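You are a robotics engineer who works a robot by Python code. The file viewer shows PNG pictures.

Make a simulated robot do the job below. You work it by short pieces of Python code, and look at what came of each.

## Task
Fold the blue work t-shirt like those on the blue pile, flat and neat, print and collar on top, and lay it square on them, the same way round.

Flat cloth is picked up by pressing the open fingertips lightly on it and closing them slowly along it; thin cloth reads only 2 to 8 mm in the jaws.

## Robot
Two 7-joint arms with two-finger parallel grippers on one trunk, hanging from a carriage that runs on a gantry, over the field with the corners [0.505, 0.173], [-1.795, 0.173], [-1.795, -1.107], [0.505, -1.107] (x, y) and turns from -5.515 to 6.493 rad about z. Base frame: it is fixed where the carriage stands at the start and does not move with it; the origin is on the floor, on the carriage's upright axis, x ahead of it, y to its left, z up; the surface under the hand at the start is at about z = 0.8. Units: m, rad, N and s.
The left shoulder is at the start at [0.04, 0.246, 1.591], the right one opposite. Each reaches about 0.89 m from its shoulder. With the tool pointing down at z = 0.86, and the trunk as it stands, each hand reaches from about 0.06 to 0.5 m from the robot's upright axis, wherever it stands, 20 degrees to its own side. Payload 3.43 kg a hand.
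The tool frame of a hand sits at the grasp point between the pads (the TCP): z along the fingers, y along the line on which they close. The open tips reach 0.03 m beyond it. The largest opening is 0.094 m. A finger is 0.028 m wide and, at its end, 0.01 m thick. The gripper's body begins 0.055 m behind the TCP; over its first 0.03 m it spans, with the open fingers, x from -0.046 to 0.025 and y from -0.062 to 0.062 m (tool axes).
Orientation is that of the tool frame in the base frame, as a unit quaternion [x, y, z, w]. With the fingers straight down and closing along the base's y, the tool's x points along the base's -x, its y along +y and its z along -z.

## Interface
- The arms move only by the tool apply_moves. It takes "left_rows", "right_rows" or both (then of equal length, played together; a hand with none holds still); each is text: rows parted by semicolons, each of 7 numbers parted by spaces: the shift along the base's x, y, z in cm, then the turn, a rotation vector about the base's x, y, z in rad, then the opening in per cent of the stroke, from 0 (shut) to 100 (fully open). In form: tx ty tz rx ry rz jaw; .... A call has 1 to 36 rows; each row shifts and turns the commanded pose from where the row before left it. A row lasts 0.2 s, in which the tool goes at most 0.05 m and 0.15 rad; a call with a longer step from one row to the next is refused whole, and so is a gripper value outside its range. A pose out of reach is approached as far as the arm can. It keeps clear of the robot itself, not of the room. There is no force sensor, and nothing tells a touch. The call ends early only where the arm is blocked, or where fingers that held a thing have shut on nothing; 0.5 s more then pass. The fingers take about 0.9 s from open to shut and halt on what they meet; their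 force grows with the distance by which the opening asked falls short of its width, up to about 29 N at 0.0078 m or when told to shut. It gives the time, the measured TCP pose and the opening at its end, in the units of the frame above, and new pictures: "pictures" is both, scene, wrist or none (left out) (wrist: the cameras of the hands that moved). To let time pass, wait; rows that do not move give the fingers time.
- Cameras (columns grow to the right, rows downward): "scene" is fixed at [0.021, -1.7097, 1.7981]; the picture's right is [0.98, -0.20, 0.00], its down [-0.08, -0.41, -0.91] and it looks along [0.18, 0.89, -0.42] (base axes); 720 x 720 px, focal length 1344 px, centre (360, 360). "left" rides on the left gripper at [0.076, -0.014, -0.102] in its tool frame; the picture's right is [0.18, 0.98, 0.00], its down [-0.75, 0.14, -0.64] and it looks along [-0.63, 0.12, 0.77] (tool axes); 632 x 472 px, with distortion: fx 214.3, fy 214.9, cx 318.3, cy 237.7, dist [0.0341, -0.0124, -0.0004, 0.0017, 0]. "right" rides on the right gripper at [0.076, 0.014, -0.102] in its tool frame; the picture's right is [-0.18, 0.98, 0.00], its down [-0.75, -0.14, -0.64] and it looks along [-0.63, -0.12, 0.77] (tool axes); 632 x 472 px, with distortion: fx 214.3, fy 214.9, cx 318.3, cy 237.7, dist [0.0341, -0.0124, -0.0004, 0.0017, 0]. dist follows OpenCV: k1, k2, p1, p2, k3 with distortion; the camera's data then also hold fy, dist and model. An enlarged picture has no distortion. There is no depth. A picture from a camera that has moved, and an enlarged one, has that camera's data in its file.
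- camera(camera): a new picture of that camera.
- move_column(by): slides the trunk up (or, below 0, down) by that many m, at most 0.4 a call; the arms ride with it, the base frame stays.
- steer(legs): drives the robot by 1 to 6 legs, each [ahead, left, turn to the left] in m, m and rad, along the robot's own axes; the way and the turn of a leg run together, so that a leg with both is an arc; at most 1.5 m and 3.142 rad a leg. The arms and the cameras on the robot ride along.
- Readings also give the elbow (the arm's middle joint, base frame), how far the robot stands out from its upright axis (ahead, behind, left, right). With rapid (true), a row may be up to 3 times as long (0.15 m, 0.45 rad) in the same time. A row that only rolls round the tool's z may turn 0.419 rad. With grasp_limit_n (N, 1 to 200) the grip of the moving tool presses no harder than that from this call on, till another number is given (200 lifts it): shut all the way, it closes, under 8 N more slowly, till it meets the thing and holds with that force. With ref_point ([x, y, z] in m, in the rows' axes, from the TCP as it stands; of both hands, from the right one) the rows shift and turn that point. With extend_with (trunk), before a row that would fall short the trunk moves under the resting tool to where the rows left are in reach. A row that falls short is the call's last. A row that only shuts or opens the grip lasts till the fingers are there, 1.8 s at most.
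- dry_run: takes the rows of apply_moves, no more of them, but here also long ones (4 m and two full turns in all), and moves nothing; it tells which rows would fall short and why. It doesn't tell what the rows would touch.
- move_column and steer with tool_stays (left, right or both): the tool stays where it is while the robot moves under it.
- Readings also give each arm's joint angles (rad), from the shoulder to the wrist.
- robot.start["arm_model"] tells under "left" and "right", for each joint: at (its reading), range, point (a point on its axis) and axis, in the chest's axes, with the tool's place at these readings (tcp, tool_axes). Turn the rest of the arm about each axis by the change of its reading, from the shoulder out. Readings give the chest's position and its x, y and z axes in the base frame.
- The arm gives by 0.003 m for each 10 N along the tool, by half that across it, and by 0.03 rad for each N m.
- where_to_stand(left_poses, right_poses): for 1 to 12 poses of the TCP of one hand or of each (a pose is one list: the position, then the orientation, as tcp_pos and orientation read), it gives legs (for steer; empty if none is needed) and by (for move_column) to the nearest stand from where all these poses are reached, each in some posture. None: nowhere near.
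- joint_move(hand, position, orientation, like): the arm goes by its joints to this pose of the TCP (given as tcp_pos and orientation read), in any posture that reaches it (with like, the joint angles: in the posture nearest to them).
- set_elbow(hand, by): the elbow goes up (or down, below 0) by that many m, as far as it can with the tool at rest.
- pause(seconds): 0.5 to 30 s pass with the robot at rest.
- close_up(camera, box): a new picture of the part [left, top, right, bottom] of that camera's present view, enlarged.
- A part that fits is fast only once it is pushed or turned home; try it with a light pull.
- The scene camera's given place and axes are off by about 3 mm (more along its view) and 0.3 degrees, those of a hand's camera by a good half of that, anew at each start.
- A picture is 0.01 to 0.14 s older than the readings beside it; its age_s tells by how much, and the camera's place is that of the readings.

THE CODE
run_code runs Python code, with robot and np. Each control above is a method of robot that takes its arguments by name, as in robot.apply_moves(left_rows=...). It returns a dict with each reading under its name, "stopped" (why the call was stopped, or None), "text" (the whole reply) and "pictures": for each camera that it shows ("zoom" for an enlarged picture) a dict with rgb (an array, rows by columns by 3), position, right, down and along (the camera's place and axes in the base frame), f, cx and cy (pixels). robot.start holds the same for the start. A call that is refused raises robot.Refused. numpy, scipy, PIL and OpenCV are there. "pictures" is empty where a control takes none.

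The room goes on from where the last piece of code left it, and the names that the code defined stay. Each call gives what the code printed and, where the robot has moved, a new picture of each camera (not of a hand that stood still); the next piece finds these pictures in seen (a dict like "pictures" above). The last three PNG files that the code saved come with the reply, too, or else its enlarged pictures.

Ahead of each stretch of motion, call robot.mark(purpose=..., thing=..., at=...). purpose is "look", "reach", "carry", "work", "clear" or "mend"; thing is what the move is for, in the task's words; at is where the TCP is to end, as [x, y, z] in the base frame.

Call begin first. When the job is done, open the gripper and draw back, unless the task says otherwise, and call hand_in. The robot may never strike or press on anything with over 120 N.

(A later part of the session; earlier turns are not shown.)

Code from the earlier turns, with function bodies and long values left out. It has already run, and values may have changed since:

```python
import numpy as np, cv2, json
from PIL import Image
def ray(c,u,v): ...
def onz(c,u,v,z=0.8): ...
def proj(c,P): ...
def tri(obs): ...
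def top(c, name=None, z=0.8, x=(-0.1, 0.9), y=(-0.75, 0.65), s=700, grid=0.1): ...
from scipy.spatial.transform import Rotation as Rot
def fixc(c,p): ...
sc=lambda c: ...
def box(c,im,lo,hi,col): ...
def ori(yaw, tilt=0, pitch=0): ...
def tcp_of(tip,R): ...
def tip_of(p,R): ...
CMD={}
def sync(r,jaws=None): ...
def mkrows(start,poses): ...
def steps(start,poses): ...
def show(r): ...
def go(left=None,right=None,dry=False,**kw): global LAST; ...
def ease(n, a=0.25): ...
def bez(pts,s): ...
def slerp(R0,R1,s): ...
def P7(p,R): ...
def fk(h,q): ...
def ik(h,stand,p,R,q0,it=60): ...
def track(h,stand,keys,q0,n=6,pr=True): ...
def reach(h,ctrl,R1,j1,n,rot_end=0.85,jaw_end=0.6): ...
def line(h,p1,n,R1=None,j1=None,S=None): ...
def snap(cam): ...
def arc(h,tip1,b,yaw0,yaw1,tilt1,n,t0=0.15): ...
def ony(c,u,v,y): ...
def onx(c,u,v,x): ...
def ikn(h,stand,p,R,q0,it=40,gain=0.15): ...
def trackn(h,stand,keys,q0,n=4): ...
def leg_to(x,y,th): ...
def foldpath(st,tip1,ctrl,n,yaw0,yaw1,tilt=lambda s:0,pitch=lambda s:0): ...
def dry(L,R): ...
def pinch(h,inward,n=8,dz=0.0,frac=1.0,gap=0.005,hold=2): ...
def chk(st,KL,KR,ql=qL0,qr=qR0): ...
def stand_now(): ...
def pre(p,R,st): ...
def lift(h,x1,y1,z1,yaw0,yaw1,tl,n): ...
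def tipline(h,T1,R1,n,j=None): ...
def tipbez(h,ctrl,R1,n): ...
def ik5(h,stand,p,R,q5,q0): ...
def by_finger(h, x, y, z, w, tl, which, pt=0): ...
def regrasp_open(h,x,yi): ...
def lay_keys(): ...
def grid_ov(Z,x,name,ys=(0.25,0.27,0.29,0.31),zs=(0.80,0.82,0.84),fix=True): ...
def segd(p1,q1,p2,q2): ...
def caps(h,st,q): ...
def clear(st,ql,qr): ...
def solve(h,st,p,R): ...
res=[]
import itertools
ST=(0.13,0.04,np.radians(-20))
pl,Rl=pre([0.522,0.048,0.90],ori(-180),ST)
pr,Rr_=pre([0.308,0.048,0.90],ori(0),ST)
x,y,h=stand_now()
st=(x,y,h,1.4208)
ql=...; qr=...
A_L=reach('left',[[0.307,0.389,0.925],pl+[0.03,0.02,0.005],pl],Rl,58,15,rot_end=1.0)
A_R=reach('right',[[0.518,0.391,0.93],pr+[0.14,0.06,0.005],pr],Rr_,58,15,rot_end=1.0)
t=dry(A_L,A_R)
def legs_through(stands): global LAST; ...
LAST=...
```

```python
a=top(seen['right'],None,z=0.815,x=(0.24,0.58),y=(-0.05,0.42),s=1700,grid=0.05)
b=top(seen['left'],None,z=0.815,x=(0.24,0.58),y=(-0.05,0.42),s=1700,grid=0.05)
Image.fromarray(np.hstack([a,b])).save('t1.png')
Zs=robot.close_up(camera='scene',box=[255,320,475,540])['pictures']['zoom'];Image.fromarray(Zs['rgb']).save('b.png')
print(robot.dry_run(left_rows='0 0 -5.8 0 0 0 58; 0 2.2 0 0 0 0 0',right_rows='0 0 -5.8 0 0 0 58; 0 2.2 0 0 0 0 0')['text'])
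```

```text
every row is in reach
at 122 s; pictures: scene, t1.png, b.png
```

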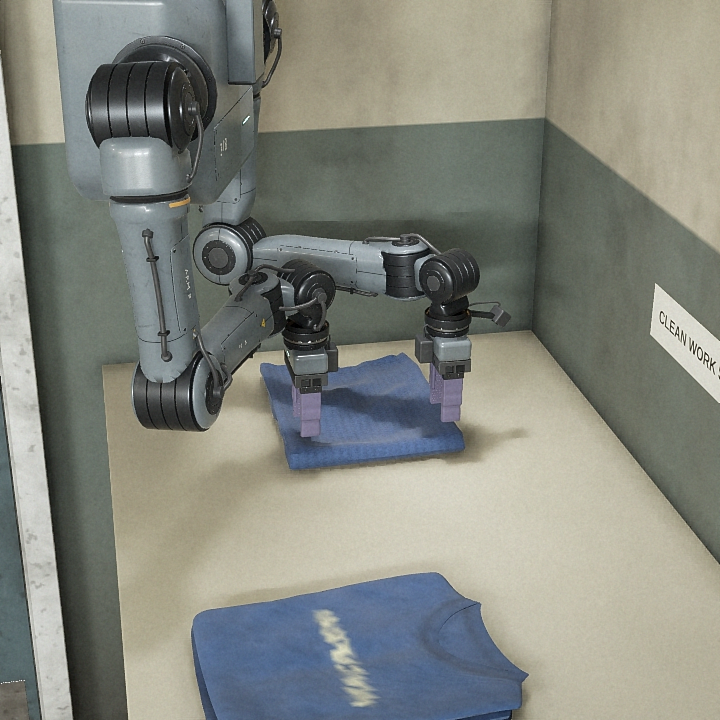

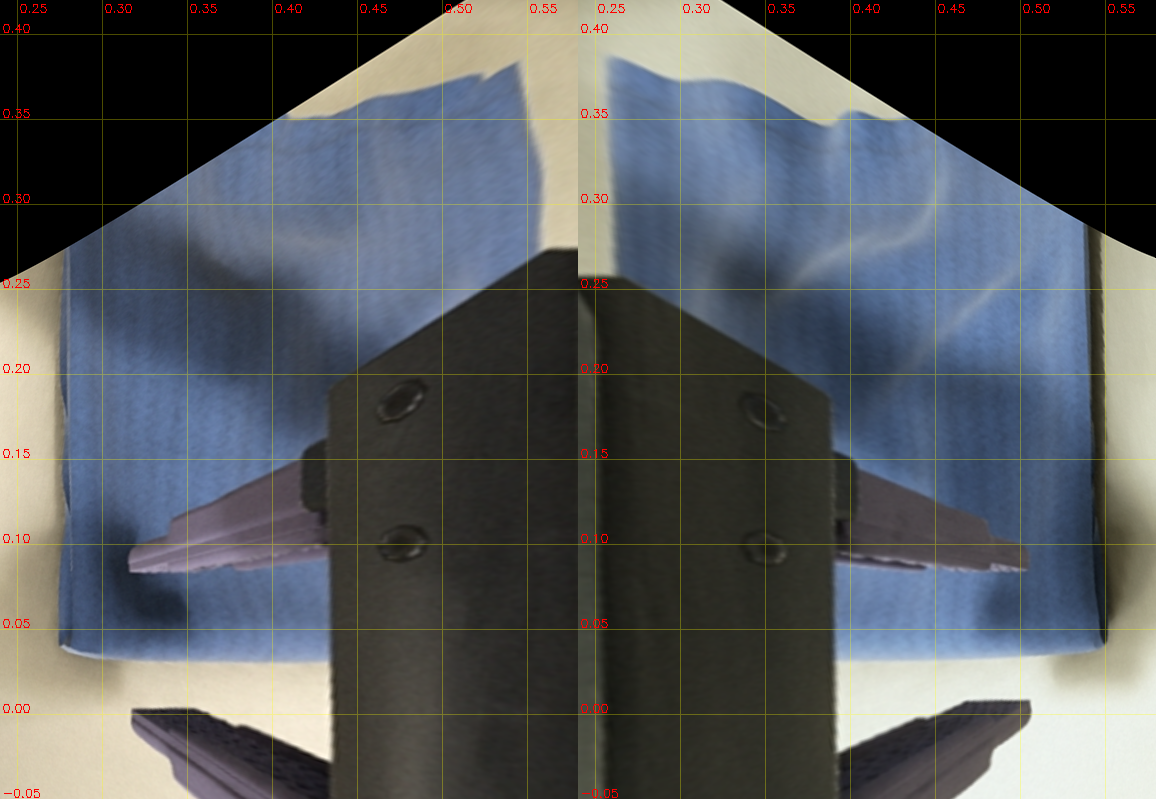

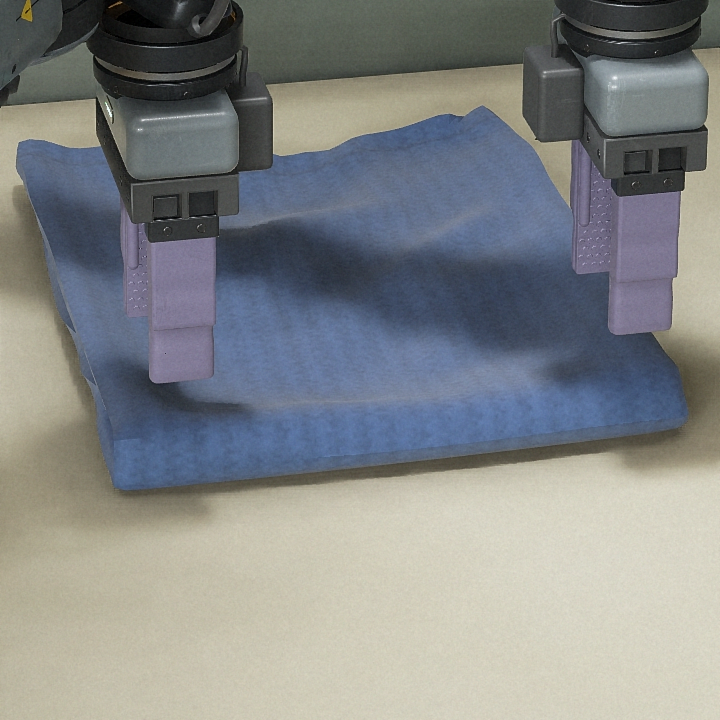

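```python
def fpose(h,x,y,z,w,tl):
    R=ori(-180,tl) if h=='left' else ori(0,-tl)
    u=R.apply([0,1,0]); u=u*np.sign(u[1]); T=np.array([x,y,z])-u*w/2
    return tcp_of(T,R),R,w/0.094*100
gL=fpose('left',0.522,0.081,0.8132,0.0545,6.5); gR=fpose('right',0.304,0.080,0.8132,0.0545,6.5)
print(gL[1].as_matrix()[:,2].round(2),gR[1].as_matrix()[:,2].round(2),gL[0],gR[0])
CMD['left']=(CMD['left'][0],CMD['left'][1],58);CMD['right']=(CMD['right'][0],CMD['right'][1],58)
S=[0.12,0.38,0.65,0.85,0.95,1.0]
BL=line('left',gL[0],6,R1=gL[1],S=S);BR=line('right',gR[0],6,R1=gR[1],S=S)
t=dry(BL,BR);print(t)
if 'every row' in t:
    r=go(BL,BR,pictures='none')
    Zr=robot.close_up(camera='right',box=[235,115,415,250])['pictures']['zoom']
    Zl=robot.close_up(camera='left',box=[225,115,405,250])['pictures']['zoom']
    Zs=robot.close_up(camera='scene',box=[265,340,475,550])['pictures']['zoom']
```

```text
[-0.    0.11 -0.99] [ 0.    0.11 -0.99] [0.522      0.05052907 0.83992237] [0.304      0.04952907 0.83992237]
every row is in reach
stopped: None clock 123.2
left [0.5224 0.0513 0.8404] err mm [0.4 0.8 0.5] rot err 0.008 open 0.0535 elbow [0.267, 0.278, 1.081] q [-0.052, 0.103, -0.354, 1.602, -0.372, -1.587, -2.066]
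right [0.3045 0.0497 0.8401] err mm [0.5 0.2 0.2] rot err 0.005 open 0.0561 elbow [0.027, -0.18, 1.086] q [-0.227, 0.066, -1.091, 1.681, 0.595, -1.412, 0.141]
robot [0.1319, 0.0353, -0.343] chest [0.1284, 0.0399, 1.4206] out [0.47, 0.1, 0.34, 0.32]
at 123 s; pictures: scene, right, left, 233_zoom.png, 234_zoom.png, 235_zoom.png
```

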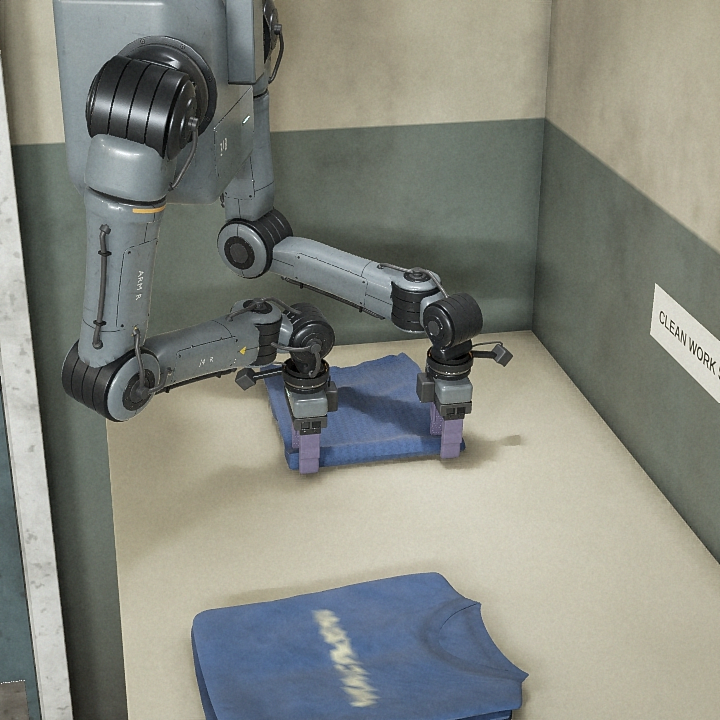

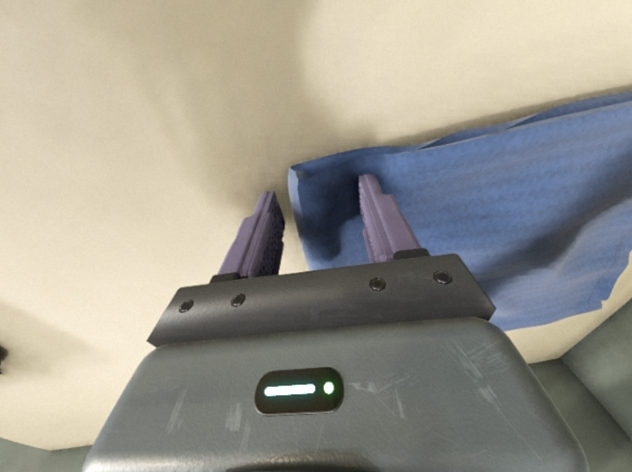

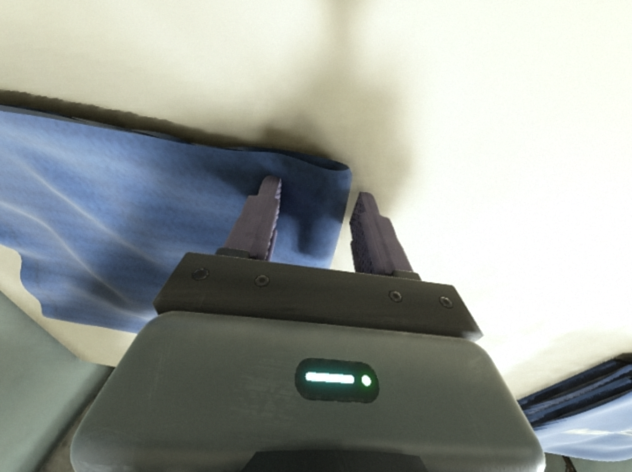

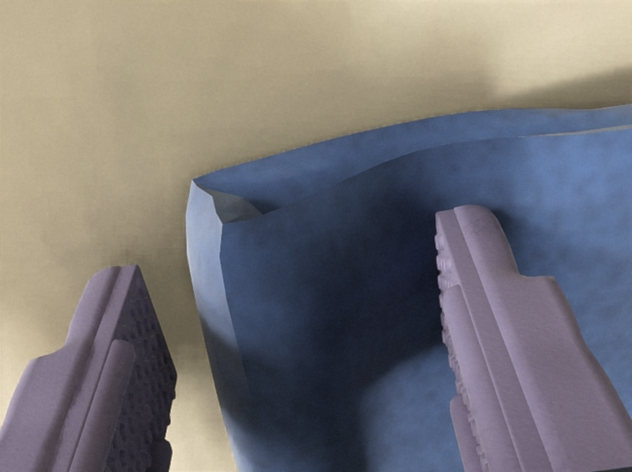

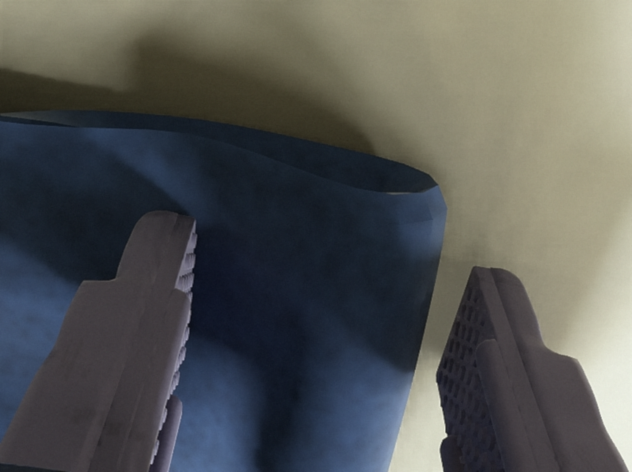

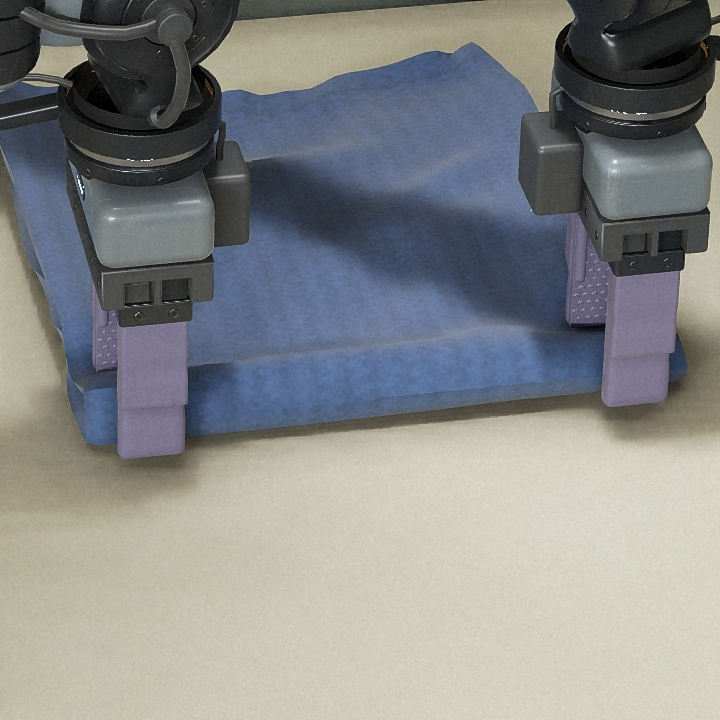

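```python
CL=[];CR=[];n=9
for i in range(n+2):
    j=max(0,58*(1-(i+1)/n)); w=max(0.011,0.0545-(0.0545-0.011)*min(1,(i+1.0)/(n-1.5)))
    a=fpose('left',0.522,0.081,0.8125,w,6.5); b=fpose('right',0.304,0.080,0.8125,w,6.5)
    CL.append((a[0],a[1],j));CR.append((b[0],b[1],j))
r=go(CL,CR,pictures='none')
Zr=robot.close_up(camera='right',box=[235,115,415,250])['pictures']['zoom']
Zl=robot.close_up(camera='left',box=[225,115,405,250])['pictures']['zoom']
Zs=robot.close_up(camera='scene',box=[265,340,475,550])['pictures']['zoom']
```

```text
stopped: None clock 125.8
left [0.5235 0.0726 0.8436] err mm [1.5 0.5 1.9] rot err 0.004 open 0.0117 elbow [0.258, 0.286, 1.082] q [-0.087, 0.113, -0.305, 1.644, -0.398, -1.599, -2.091]
right [0.3049 0.0716 0.8422] err mm [0.9 0.5 0.5] rot err 0.006 open 0.0097 elbow [0.038, -0.172, 1.085] q [-0.201, 0.037, -1.15, 1.641, 0.621, -1.41, 0.176]
robot [0.1319, 0.0353, -0.343] chest [0.1287, 0.0399, 1.4206] out [0.46, 0.09, 0.34, 0.32]
at 126 s; pictures: scene, right, left, 238_zoom.png, 239_zoom.png, 240_zoom.png
```

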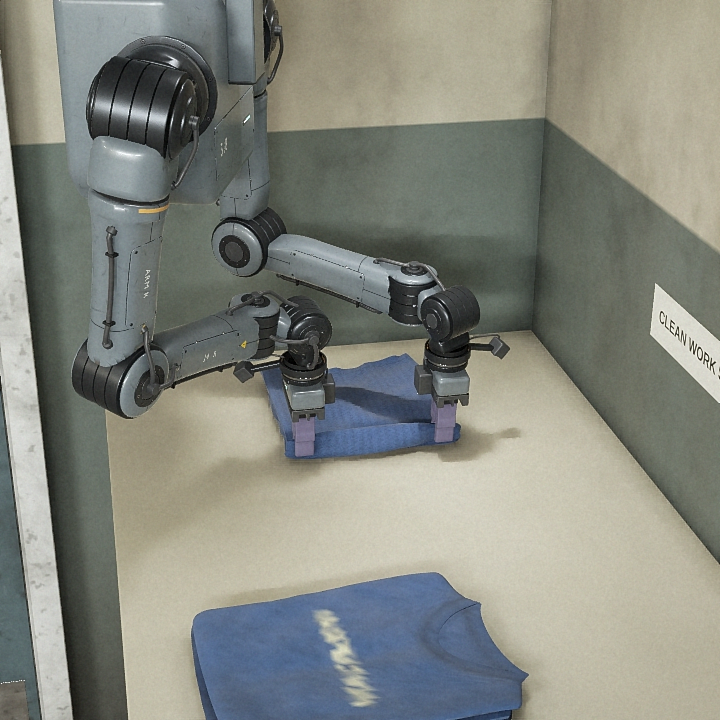

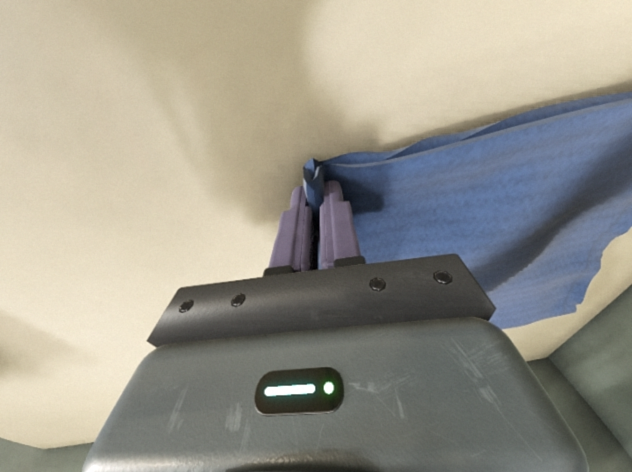

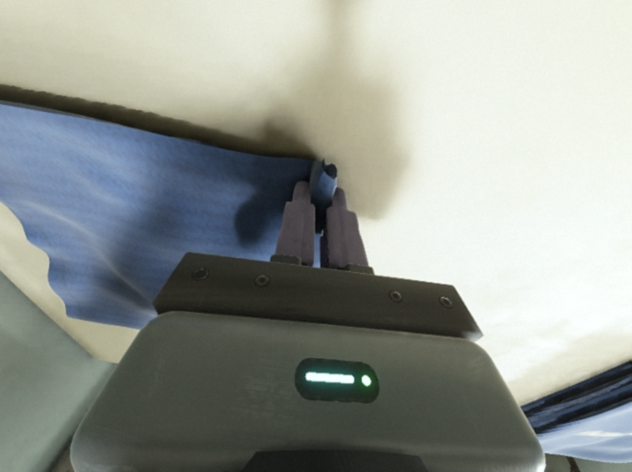

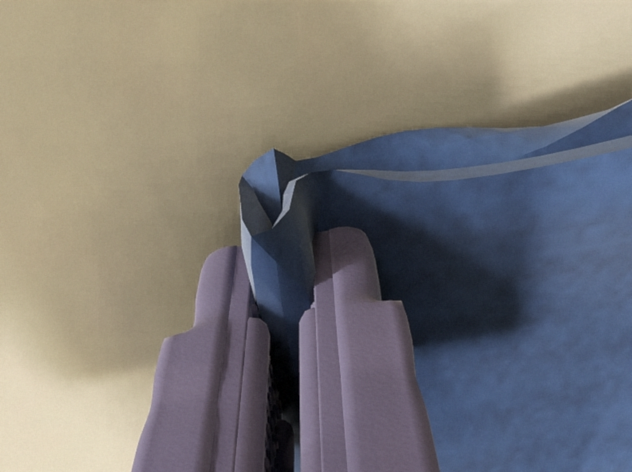

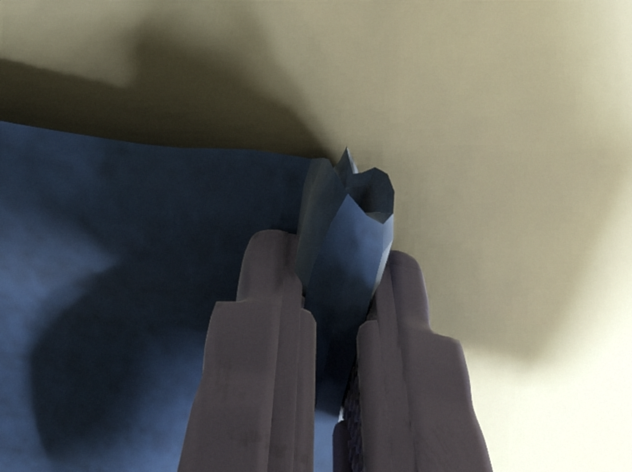

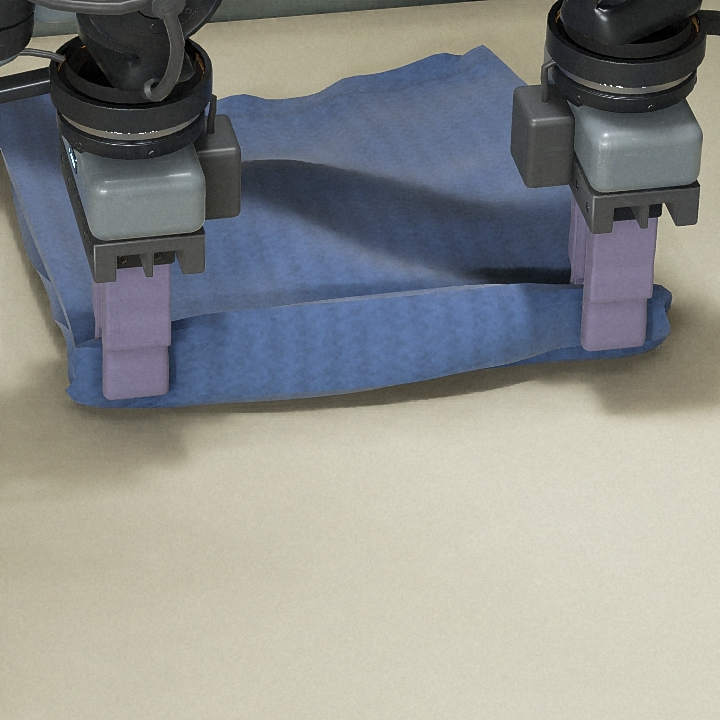

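```python
robot.mark(purpose='carry',thing='folded blue t-shirt to the blue pile',at=[0.11,-0.37,0.88])
r=robot.move_column(by=0.2); LAST=r; sync(r); show(r)
Zr=robot.close_up(camera='right',box=[180,60,520,315])['pictures']['zoom']
Zl=robot.close_up(camera='left',box=[120,60,460,315])['pictures']['zoom']
Zs=robot.close_up(camera='scene',box=[240,250,490,500])['pictures']['zoom']
```

```text
stopped: None clock 129.3
left [0.5222 0.0728 1.0405] err mm [0. 0. 0.] rot err 0.0 open 0.0112 elbow [0.258, 0.287, 1.281] q [-0.087, 0.117, -0.307, 1.637, -0.393, -1.588, -2.094]
right [0.3041 0.0714 1.0409] err mm [0. 0. 0.] rot err 0.0 open 0.0095 elbow [0.037, -0.17, 1.285] q [-0.204, 0.033, -1.147, 1.635, 0.637, -1.405, 0.157]
robot [0.1319, 0.0353, -0.343] chest [0.1283, 0.0399, 1.6203] out [0.46, 0.09, 0.34, 0.32]
at 130 s; pictures: scene, right, left, 243_zoom.png, 244_zoom.png, 245_zoom.png
```

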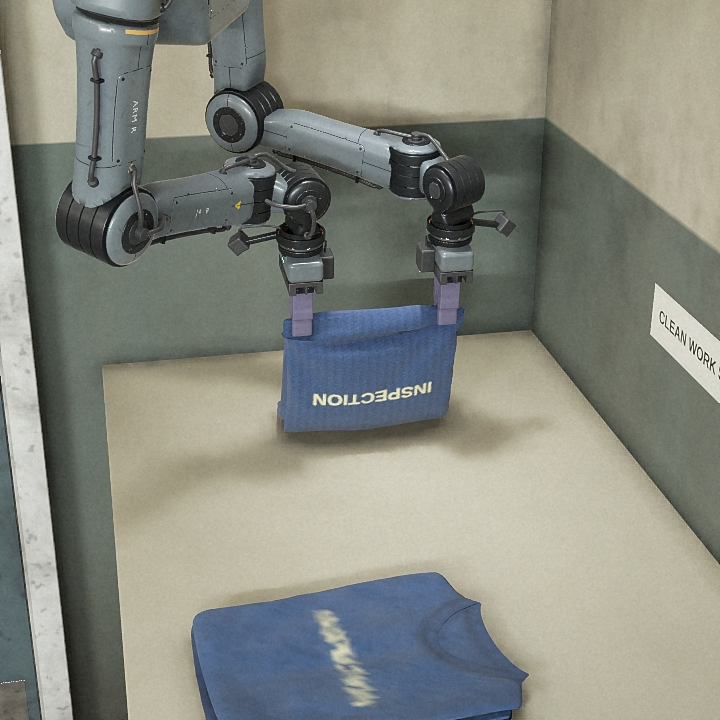

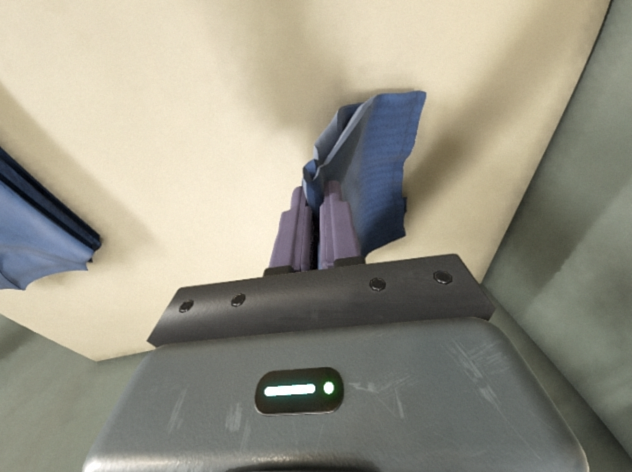

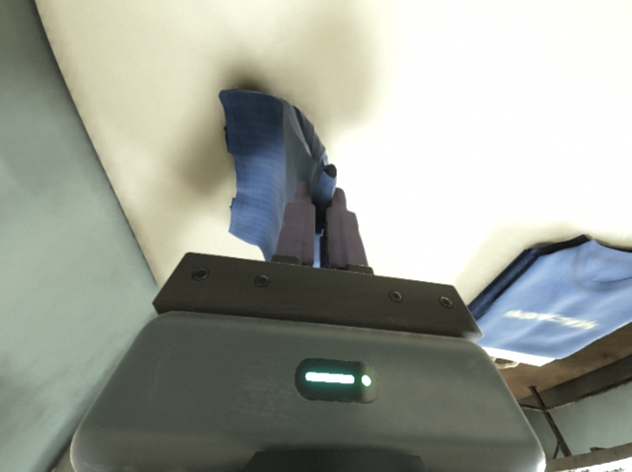

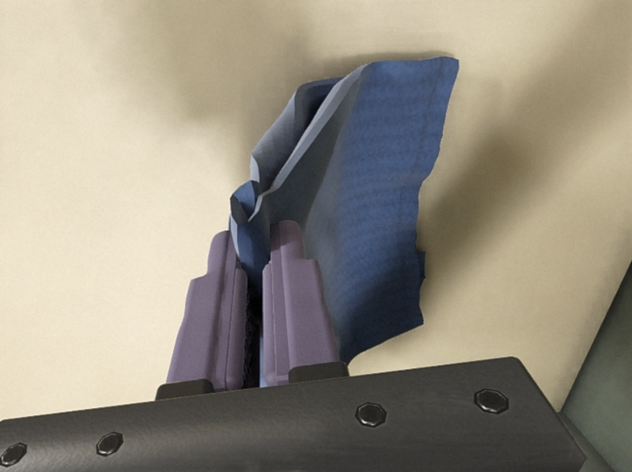

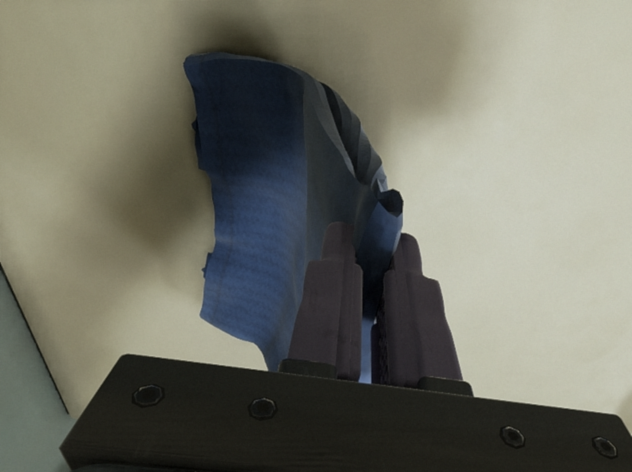

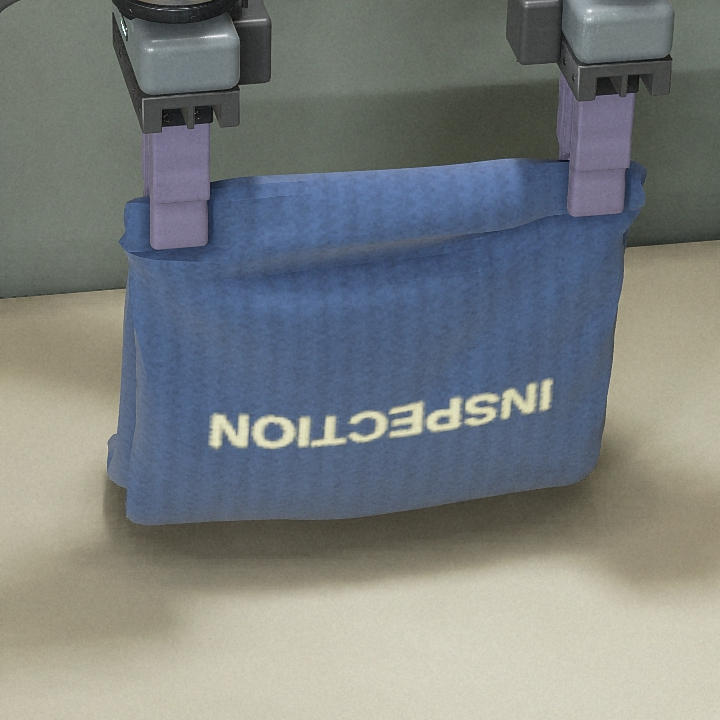

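```python
for uv in[(380,414),(380,252),(380,168),(213,431),(552,395)]: print(uv,ony(sc(Zs),*uv,0.075).round(3))
Za=robot.close_up(camera='scene',box=[270,290,350,370])['pictures']['zoom']
Zb=robot.close_up(camera='scene',box=[395,280,475,360])['pictures']['zoom']
Zc=robot.close_up(camera='right',box=[280,120,380,220])['pictures']['zoom']
```

```text
(380, 414) [0.412 0.075 0.9  ]
(380, 252) [0.411 0.075 0.993]
(380, 168) [0.411 0.075 1.039]
(213, 431) [0.323 0.075 0.899]
(552, 395) [0.505 0.075 0.901]
at 130 s; pictures: 247_zoom.png, 248_zoom.png, 249_zoom.png
```

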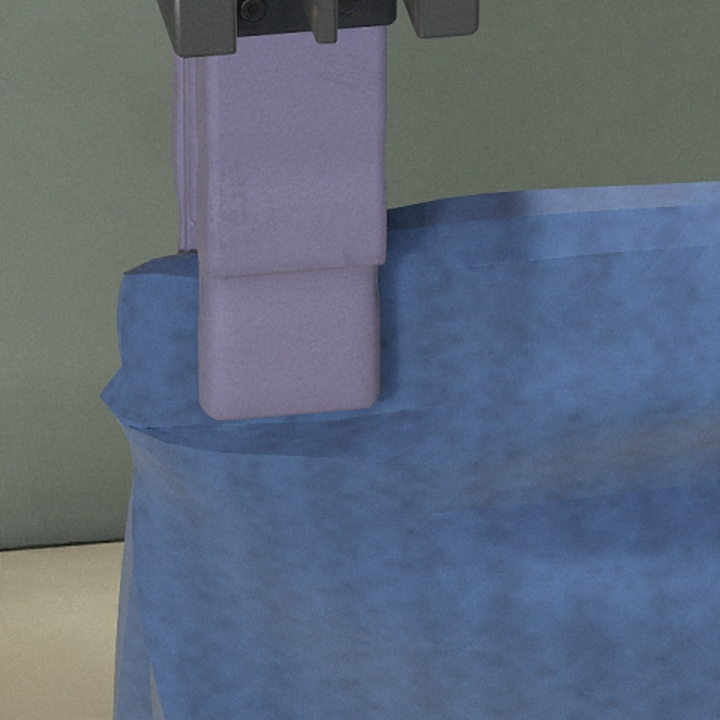

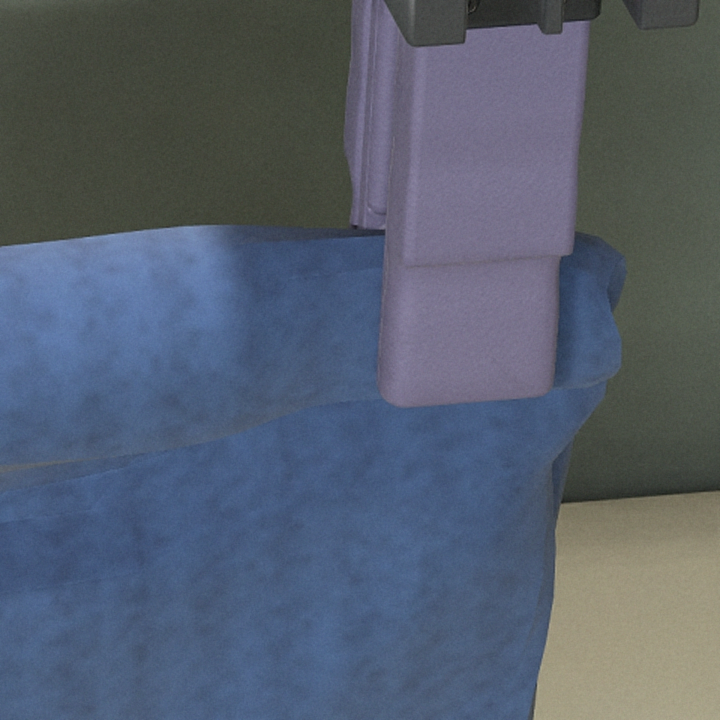

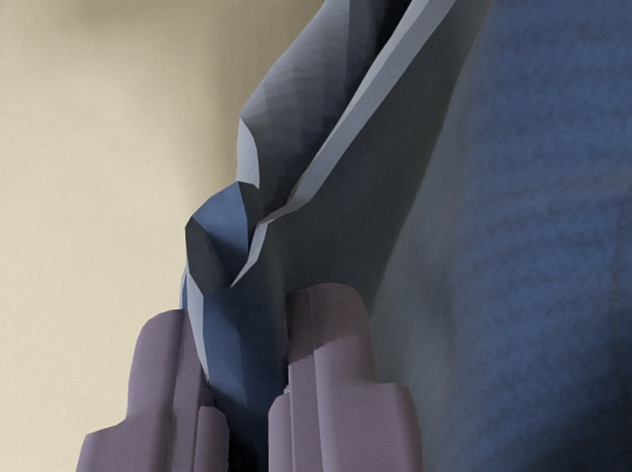

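```python
PA=np.radians(4.8); PU=np.array([np.cos(PA),np.sin(PA),0]); PV=np.array([-np.sin(PA),np.cos(PA),0]); P0=np.array([0.108,-0.478,0])
HW=0.109
def pair(mid,yaw,tl,j=0,hw=HW):
    # mid: midpoint of the fingertips; yaw: turn of the packet from how it lay (deg); tl: lean, fingers toward the print side
    d=np.array([np.cos(np.radians(yaw)),np.sin(np.radians(yaw)),0])
    RL=ori(-180+yaw,-tl); RR=ori(yaw,tl); mid=np.asarray(mid,float)
    return (tcp_of(mid+d*hw,RL),RL,j),(tcp_of(mid-d*hw,RR),RR,j)
def laydown(n=22,s0=0.392,s1=0.033,z0=1.175,z1=0.864,tl0=8,tl1=35):
    L=[];R=[]
    for s in ease(n,0.15):
        sz=bez([[s0,z0],[s0-0.10,z0-0.065],[s1+0.10,z1+0.075],[s1,z1]],s)
        a,b=pair(P0+PU*sz[0]+[0,0,sz[1]],94.8,tl0+(tl1-tl0)*s); L.append(a);R.append(b)
    return L,R
def rise(ahead,n=16,z=1.175,tl=8):
    x,y,h=stand_now(); m0=(tip_of(*CMD['left'][:2])+tip_of(*CMD['right'][:2]))/2
    m1=np.array([x+ahead*np.cos(h),y+ahead*np.sin(h),z]); yaw1=np.degrees(h)+90; L=[];R=[]
    for s in ease(n,0.25):
        m=bez([m0,m0+[0.03,-0.01,0.09],m1+[-0.05,0.05,0],m1],s); k=np.clip((s-0.05)/0.95,0,1)
        a,b=pair(m,yaw1*k,-6.5+(tl+6.5)*s); L.append(a);R.append(b)
    return L,R
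print(pair([0,0,1],94.8,35)[0][1].as_matrix()[:,2].round(2),pair([0,0,1],94.8,35)[1][1].as_matrix()[:,2].round(2))
for ahead in(0.52,0.56):
    UL,UR=rise(ahead); b=P0+PU*(0.392-ahead); STP=(b[0],b[1],PA)
    LL,LR=laydown(12)
    rel=lambda W:[(*pre(p,R,STP),j) for p,R,j in W]
    print(ahead,np.round(STP,3),steps(CMD['left'],UL),steps(CMD['right'],UR),'Lend',UL[-1][0].round(3))
    print(dry(UL+rel(LL),UR+rel(LR)))
```

```text
[ 0.57  0.05 -0.82] [ 0.57  0.05 -0.82]
0.52 [-0.02  -0.489  0.084] (np.float64(0.0231), 0.105) (np.float64(0.0419), 0.105) Lend [ 0.651 -0.029  1.205]
every row is in reach
0.56 [-0.059 -0.492  0.084] (np.float64(0.0263), 0.105) (np.float64(0.0459), 0.105) Lend [ 0.689 -0.042  1.205]
every row is in reach
at 130 s; pictures: scene
```

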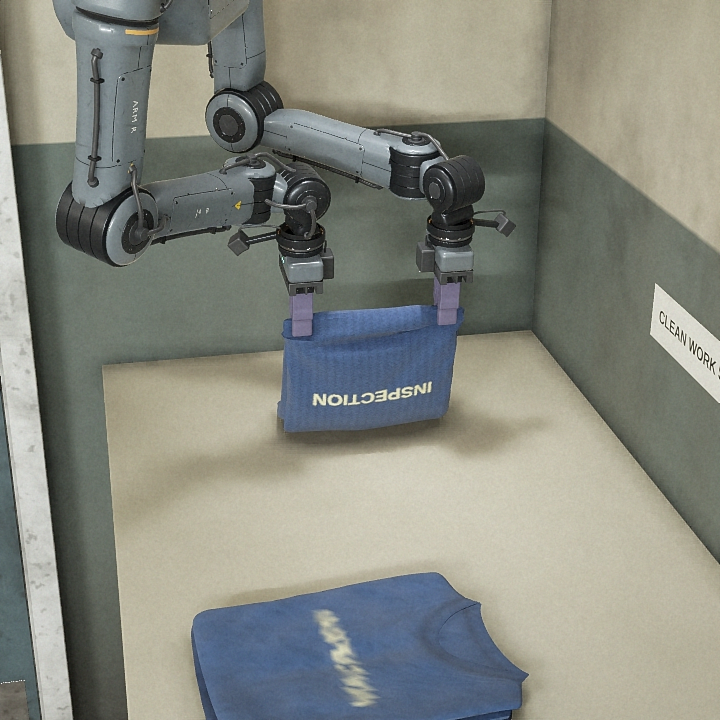

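```python
print(P0,PU,PV,PA)
print(stand_now())
print(CMD)
c=robot.camera(camera='scene')
from PIL import Image
Image.fromarray(c['pictures']['scene']['rgb']).save('s.png')
```

```text
[ 0.108 -0.478  0.   ] [0.99649286 0.08367784 0.        ] [-0.08367784  0.99649286  0.        ] 0.08377580409572781
(0.1283, 0.0399, np.float64(-0.33936472290503034))
{'left': (array([0.5222, 0.0728, 1.0405]), Rotation.from_matrix(array([[ 9.99997999e-01,  1.99749013e-03, -1.14085107e-04],
                            [ 1.99749013e-03, -9.93495147e-01,  1.13856937e-01],
                            [ 1.14085107e-04, -1.13856937e-01, -9.93497149e-01]])), 0), 'right': (array([0.3041, 0.0714, 1.0409]), Rotation.from_matrix(array([[-0.99997998, -0.00233398,  0.005881  ],
                            [-0.00166141,  0.99372066,  0.1118771 ],
                            [-0.00610519,  0.11186509, -0.99370465]])), 0)}
at 130 s; pictures: s.png
```

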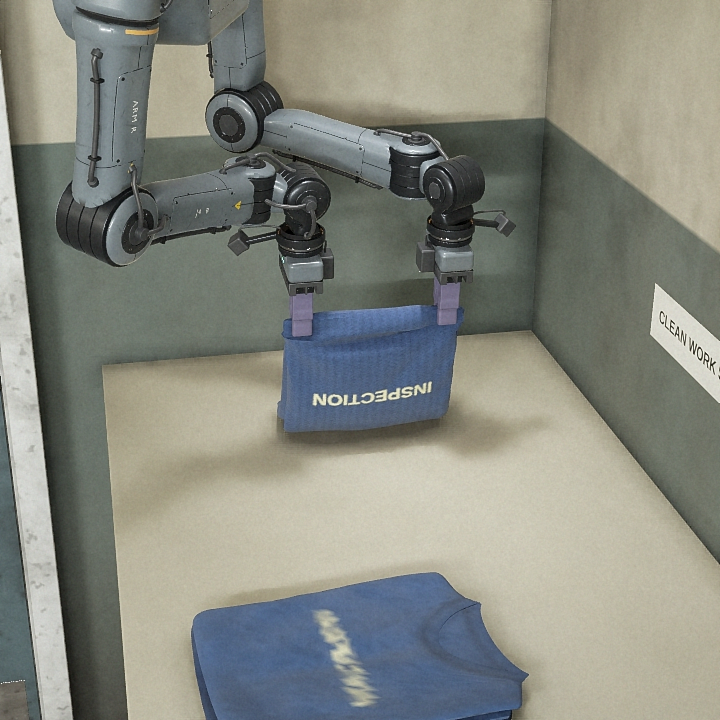

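```python
UL,UR=rise(0.52)
print(dry(UL,UR))
b=P0+PU*(0.392-0.52); STP=(b[0],b[1],PA); print(STP)
print(tip_of(*UL[-1][:2]),tip_of(*UR[-1][:2]))
```

```text
every row is in reach
(np.float64(-0.019551085983936553), np.float64(-0.48871076394653634), np.float64(0.08377580409572781))
[ 0.6549273  -0.03041849  1.175     ] [ 0.58235769 -0.23598515  1.175     ]
at 130 s; pictures: scene
```

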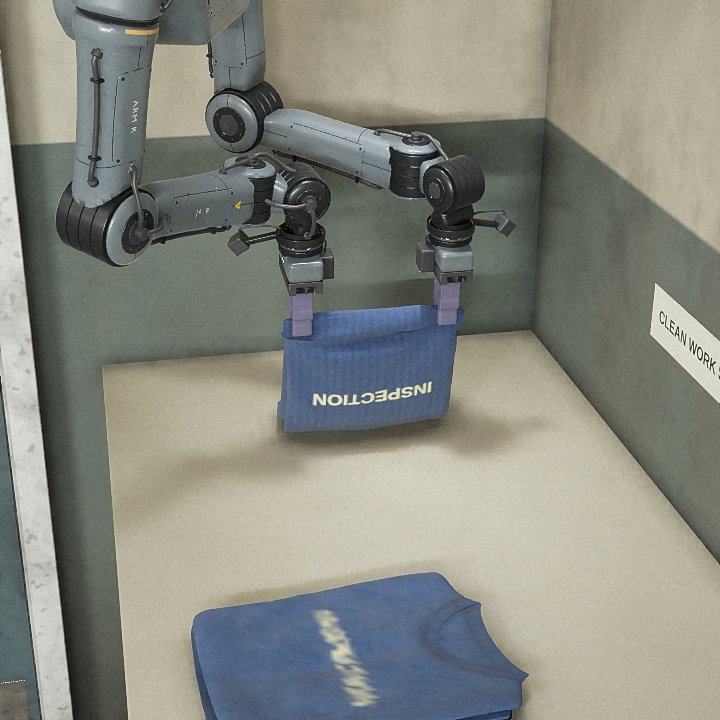

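```python
robot.mark(purpose='carry', thing='folded blue t-shirt to the blue pile', at=[0.14,-0.475,0.87])
r=go(UL,UR,pictures='none')
```

```text
stopped: None clock 135.4
left [ 0.6514 -0.0297  1.2058] err mm [ 0.4 -0.7  1.1] rot err 0.005 open 0.0103 elbow [0.353, 0.198, 1.302] q [0.271, -0.035, -0.337, 1.648, 0.066, -1.78, -1.295]
right [ 0.5786 -0.2346  1.2051] err mm [ 0.2 -0.   0.4] rot err 0.008 open 0.0088 elbow [0.364, -0.398, 1.6] q [1.552, 0.346, -2.037, 1.539, -1.054, -0.134, 1.194]
robot [0.1319, 0.0353, -0.343] chest [0.1283, 0.04, 1.6202] out [0.56, 0.09, 0.31, 0.41]
at 135 s; pictures: scene, right, left
```

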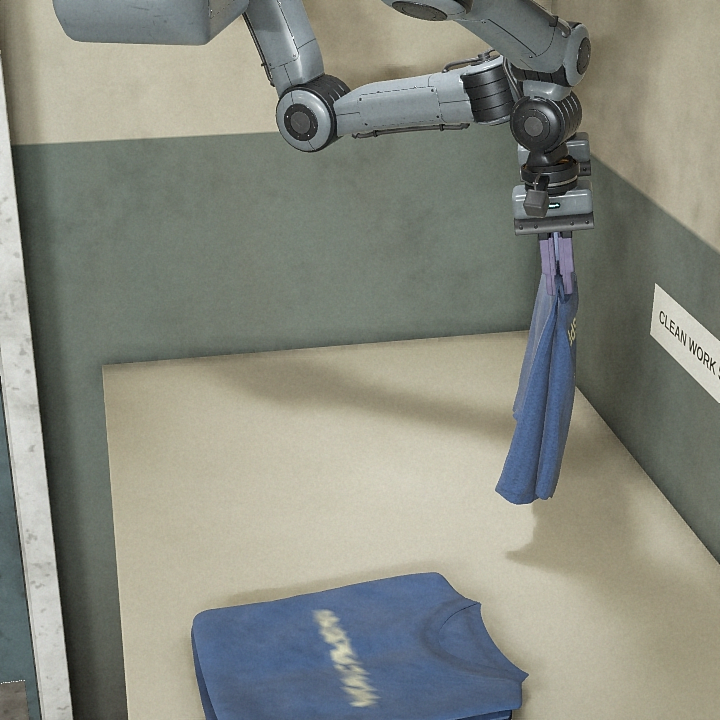

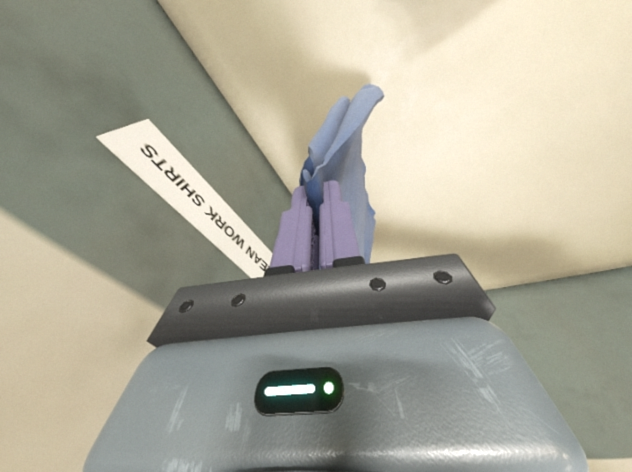

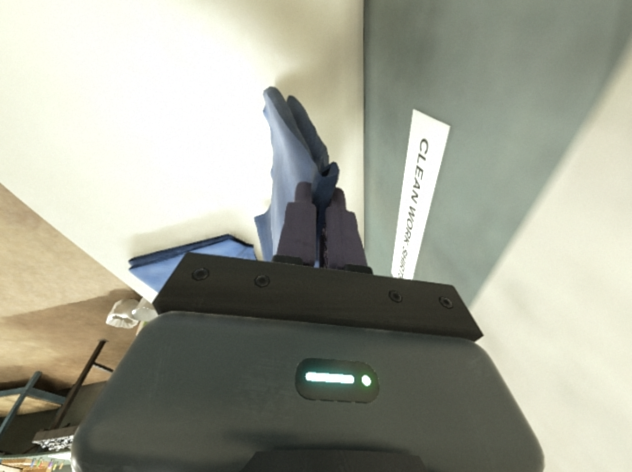

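```python
z=robot.close_up(camera='scene',box=[400,230,690,520])['pictures']['zoom']
Image.fromarray(z['rgb']).save('z1.png')
zc=sc(z)
print(z['rgb'].shape)
zr=robot.close_up(camera='right',box=[250,60,430,240])['pictures']['zoom']
Image.fromarray(zr['rgb']).save('z2.png')
zl=robot.close_up(camera='left',box=[210,60,390,260])['pictures']['zoom']
Image.fromarray(zl['rgb']).save('z3.png')
```

```text
(720, 720, 3)
at 136 s; pictures: z1.png, z2.png, z3.png
```

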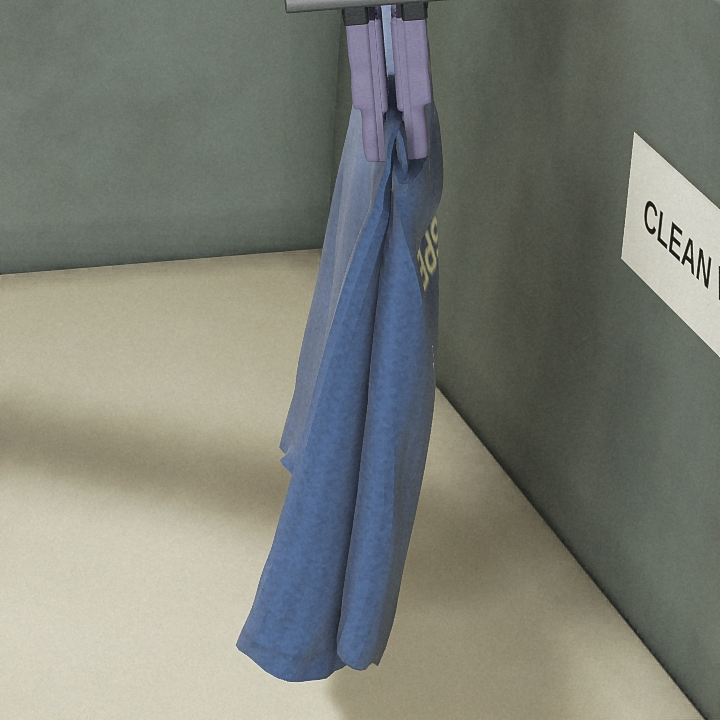

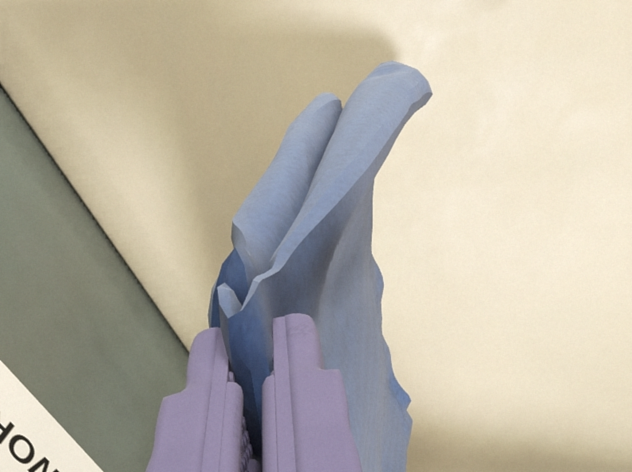

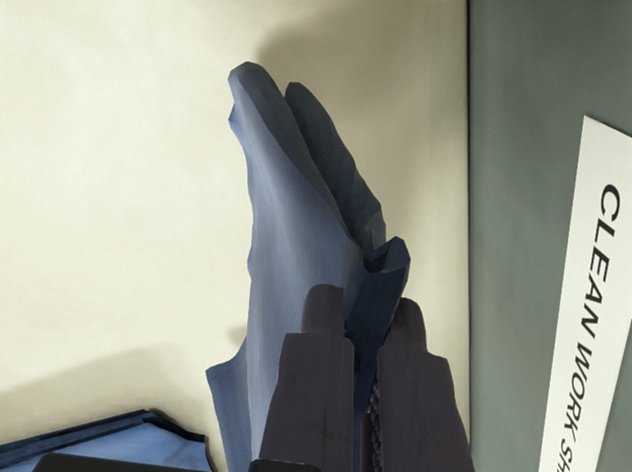

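```python
print(tri([(zc,237,645),(zr,431,95)]))
print(tri([(zc,290,682),(zr,392,62)]))
print(tri([(zc,355,670),(zr,325,94)]))
print(tri([(zc,280,447),(zl,229,78)]))
print(tri([(zc,281,462),(zl,229,122)]))
print(tri([(zc,237,645),(zl,206,371)]))
for h in ('left','right'): print(tip_of(*CMD[h][:2]))
print(leg_to(*STP))
```

```text
(array([ 0.51484264, -0.22349685,  0.89043243]), [0.000393229223354032, 0.00039322922335395944])
(array([ 0.53242086, -0.25023804,  0.88138042]), [0.004194250710079453, 0.004194250710079618])
(array([ 0.57063503, -0.25417945,  0.88588623]), [0.0007758239531955295, 0.0007758239531955818])
(array([ 0.61049388, -0.00130608,  0.88924234]), [0.0001536470656798514, 0.00015364706567974406])
(array([ 0.60291079, -0.02577562,  0.89221244]), [8.051606125077862e-05, 8.051606125086134e-05])
(array([ 0.51525431, -0.22430092,  0.89072987]), [0.0002543798056769846, 0.0002543798056768126])
[ 0.6549273  -0.03041849  1.175     ]
[ 0.58235769 -0.23598515  1.175     ]
[-0.07985730124350393, -0.5473165318583906, 0.42314052700075816]
at 136 s; pictures: none, as the robot has not moved
```

```python
for zz in (0.87,0.86,0.85,0.84):
    print(zz,proj(zc,[0.60,-0.20,zz]))
print(LAST.keys())
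```

```text
0.87 (array(370.84788881), array(639.71681225))
0.86 (array(369.77935636), array(655.46464185))
0.85 (array(368.71567551), array(671.14096966))
0.84 (array(367.65681327), array(686.74628156))
dict_keys(['stopped', 'text', 'clock', 'left_tcp_pos', 'left_orientation', 'left_opening', 'left_joint angles', 'left_elbow', 'right_tcp_pos', 'right_orientation', 'right_opening', 'right_joint angles', 'right_elbow', "left joints allow a turn about the tool's z of", "right joints allow a turn about the tool's z of", 'trunk travel left (down, up)', 'robot x, y, heading', 'stands out', 'chest position', 'chest axes', 'pictures'])
at 136 s; pictures: none, as the robot has not moved
```

```python
from scipy.interpolate import PchipInterpolator
WP=np.array([(0.43,1.175,8),(0.415,1.148,9),(0.385,1.126,11),(0.32,1.110,15),(0.225,1.073,21),(0.16,1.025,26),(0.10,0.965,30),(0.062,0.908,33),(0.045,0.870,35)])
b=P0+PU*(0.43-0.52); STP=(b[0],b[1],PA); st=(b[0],b[1],PA,1.62)
KL=[];KR=[]
for s_,z_,t_ in WP:
    a_,b_=pair(P0+PU*s_+[0,0,z_],94.8,t_); KL.append(a_[:2]); KR.append(b_[:2])
ql=trackn('left',st,KL,LAST['left_joint angles']); qr=trackn('right',st,KR,LAST['right_joint angles'])
print(clear(st,ql,qr))
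print(leg_to(*STP))
```

```text
l [ 0.52 -0.33  1.2 ] e 0.000 q [ 0.26 -0.05 -0.29  1.65 -0.07 -1.78 -1.2 ] elb [ 0.16 -0.25  1.3 ]
  l [ 0.51 -0.34  1.18] e 0.000 q [ 0.2  -0.03 -0.31  1.66 -0.09 -1.71 -1.17] elb [ 0.13 -0.25  1.29]
  l [ 0.48 -0.34  1.16] e 0.000 q [ 0.1   0.03 -0.36  1.73 -0.11 -1.64 -1.1 ] elb [ 0.1  -0.23  1.29]
  l [ 0.41 -0.34  1.14] e 0.000 q [-0.07  0.18 -0.47  1.92 -0.17 -1.54 -0.9 ] elb [ 0.04 -0.19  1.28]
  l [ 0.31 -0.35  1.1 ] e 0.000 q [ 0.01  0.62 -1.04  2.05  0.13 -1.35 -0.55] elb [ 0.04 -0.06  1.33]
  l [ 0.25 -0.36  1.05] e 0.000 q [-0.74 -0.14 -0.41  1.97  0.59 -0.72 -1.95] elb [-0.16 -0.31  1.35]
  l [ 0.18 -0.36  0.99] e 0.000 q [-0.84 -0.13 -0.34  1.78  0.39 -0.4  -1.79] elb [-0.19 -0.31  1.38]
  l [ 0.14 -0.37  0.93] e 0.000 q [-0.82 -0.14 -0.28  1.54  0.3  -0.14 -1.71] elb [-0.18 -0.31  1.37]
  l [ 0.13 -0.37  0.89] e 0.000 q [-0.75 -0.16 -0.23  1.34  0.26  0.02 -1.67] elb [-0.16 -0.32  1.36]
  r [ 0.54 -0.55  1.2 ] e 0.000 q [ 1.16  0.42 -1.42  1.45 -1.42 -0.49  0.96] elb [ 0.38 -0.81  1.49]
  r [ 0.53 -0.55  1.18] e 0.000 q [ 1.03  0.42 -1.32  1.47 -1.42 -0.62  0.91] elb [ 0.37 -0.82  1.46]
  r [ 0.5  -0.55  1.16] e 0.000 q [ 0.88  0.45 -1.23  1.56 -1.42 -0.77  0.91] elb [ 0.34 -0.83  1.43]
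  r [ 0.43 -0.56  1.14] e 0.000 q [ 0.71  0.52 -1.21  1.79 -1.42 -0.96  1.  ] elb [ 0.3  -0.85  1.39]
  r [ 0.33 -0.57  1.1 ] e 0.000 q [ 0.03  0.63 -1.04  2.05  0.05 -1.35 -0.47] elb [ 0.12 -0.9   1.33]
  r [ 0.26 -0.57  1.05] e 0.000 q [-0.74 -0.14 -0.41  1.97  0.59 -0.72 -1.95] elb [-0.13 -0.69  1.35]
  r [ 0.2  -0.58  0.99] e 0.000 q [-0.84 -0.13 -0.34  1.78  0.39 -0.4  -1.79] elb [-0.16 -0.69  1.38]
  r [ 0.16 -0.58  0.93] e 0.000 q [-0.82 -0.14 -0.27  1.54  0.3  -0.14 -1.71] elb [-0.15 -0.69  1.37]
  r [ 0.14 -0.58  0.89] e 0.000 q [-0.75 -0.16 -0.23  1.33  0.26  0.02 -1.67] elb [-0.13 -0.68  1.36]
0.08435733698727876
[-0.042425985481249096, -0.539276861845376, 0.42314052700075816]
at 136 s; pictures: none, as the robot has not moved
```

```python
r=robot.steer(legs=[leg_to(*STP)]); LAST=r; sync(r); show(r); print(r['text'][:300])
for h in ('left','right'):
    t=tip_of(*CMD[h][:2]); print(h,t,(t-P0)@PU,(t-P0)@PV)
print(stand_now())
```

```text
stopped: None clock 139.1
left [ 0.5245 -0.3308  1.2057] err mm [0. 0. 0.] rot err 0.0 open 0.0101 elbow [0.159, -0.244, 1.302] q [0.272, -0.028, -0.346, 1.646, 0.065, -1.782, -1.292]
right [ 0.5422 -0.5477  1.2051] err mm [0. 0. 0.] rot err 0.0 open 0.0086 elbow [0.414, -0.785, 1.6] q [1.552, 0.346, -2.035, 1.541, -1.054, -0.136, 1.196]
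robot [0.0218, -0.4791, 0.086] chest [0.0193, -0.4825, 1.6202] out [0.56, 0.09, 0.31, 0.41]
clock: 139.1
left_tcp_pos: [0.5245, -0.3308, 1.2057]
left_orientation: [0.676, 0.734, 0.053, 0.045]
left_opening: 0.0101
left_joint angles: [0.272, -0.028, -0.346, 1.646, 0.065, -1.782, -1.292]
left_elbow: [0.159, -0.244, 1.302]
right_tcp_pos: [0.5422, -0.5477, 1.2051]
right_orientation: [0.734, -0.
left [ 0.52862914 -0.33029137  1.17598988] 0.4315138770740717 0.11199325763031519
right [ 0.54638951 -0.54756694  1.17539427] 0.43103080247831677 -0.10600645197484591
(0.0193, -0.4825, np.float64(0.0838969327195224))
at 139 s; pictures: scene, right, left
```

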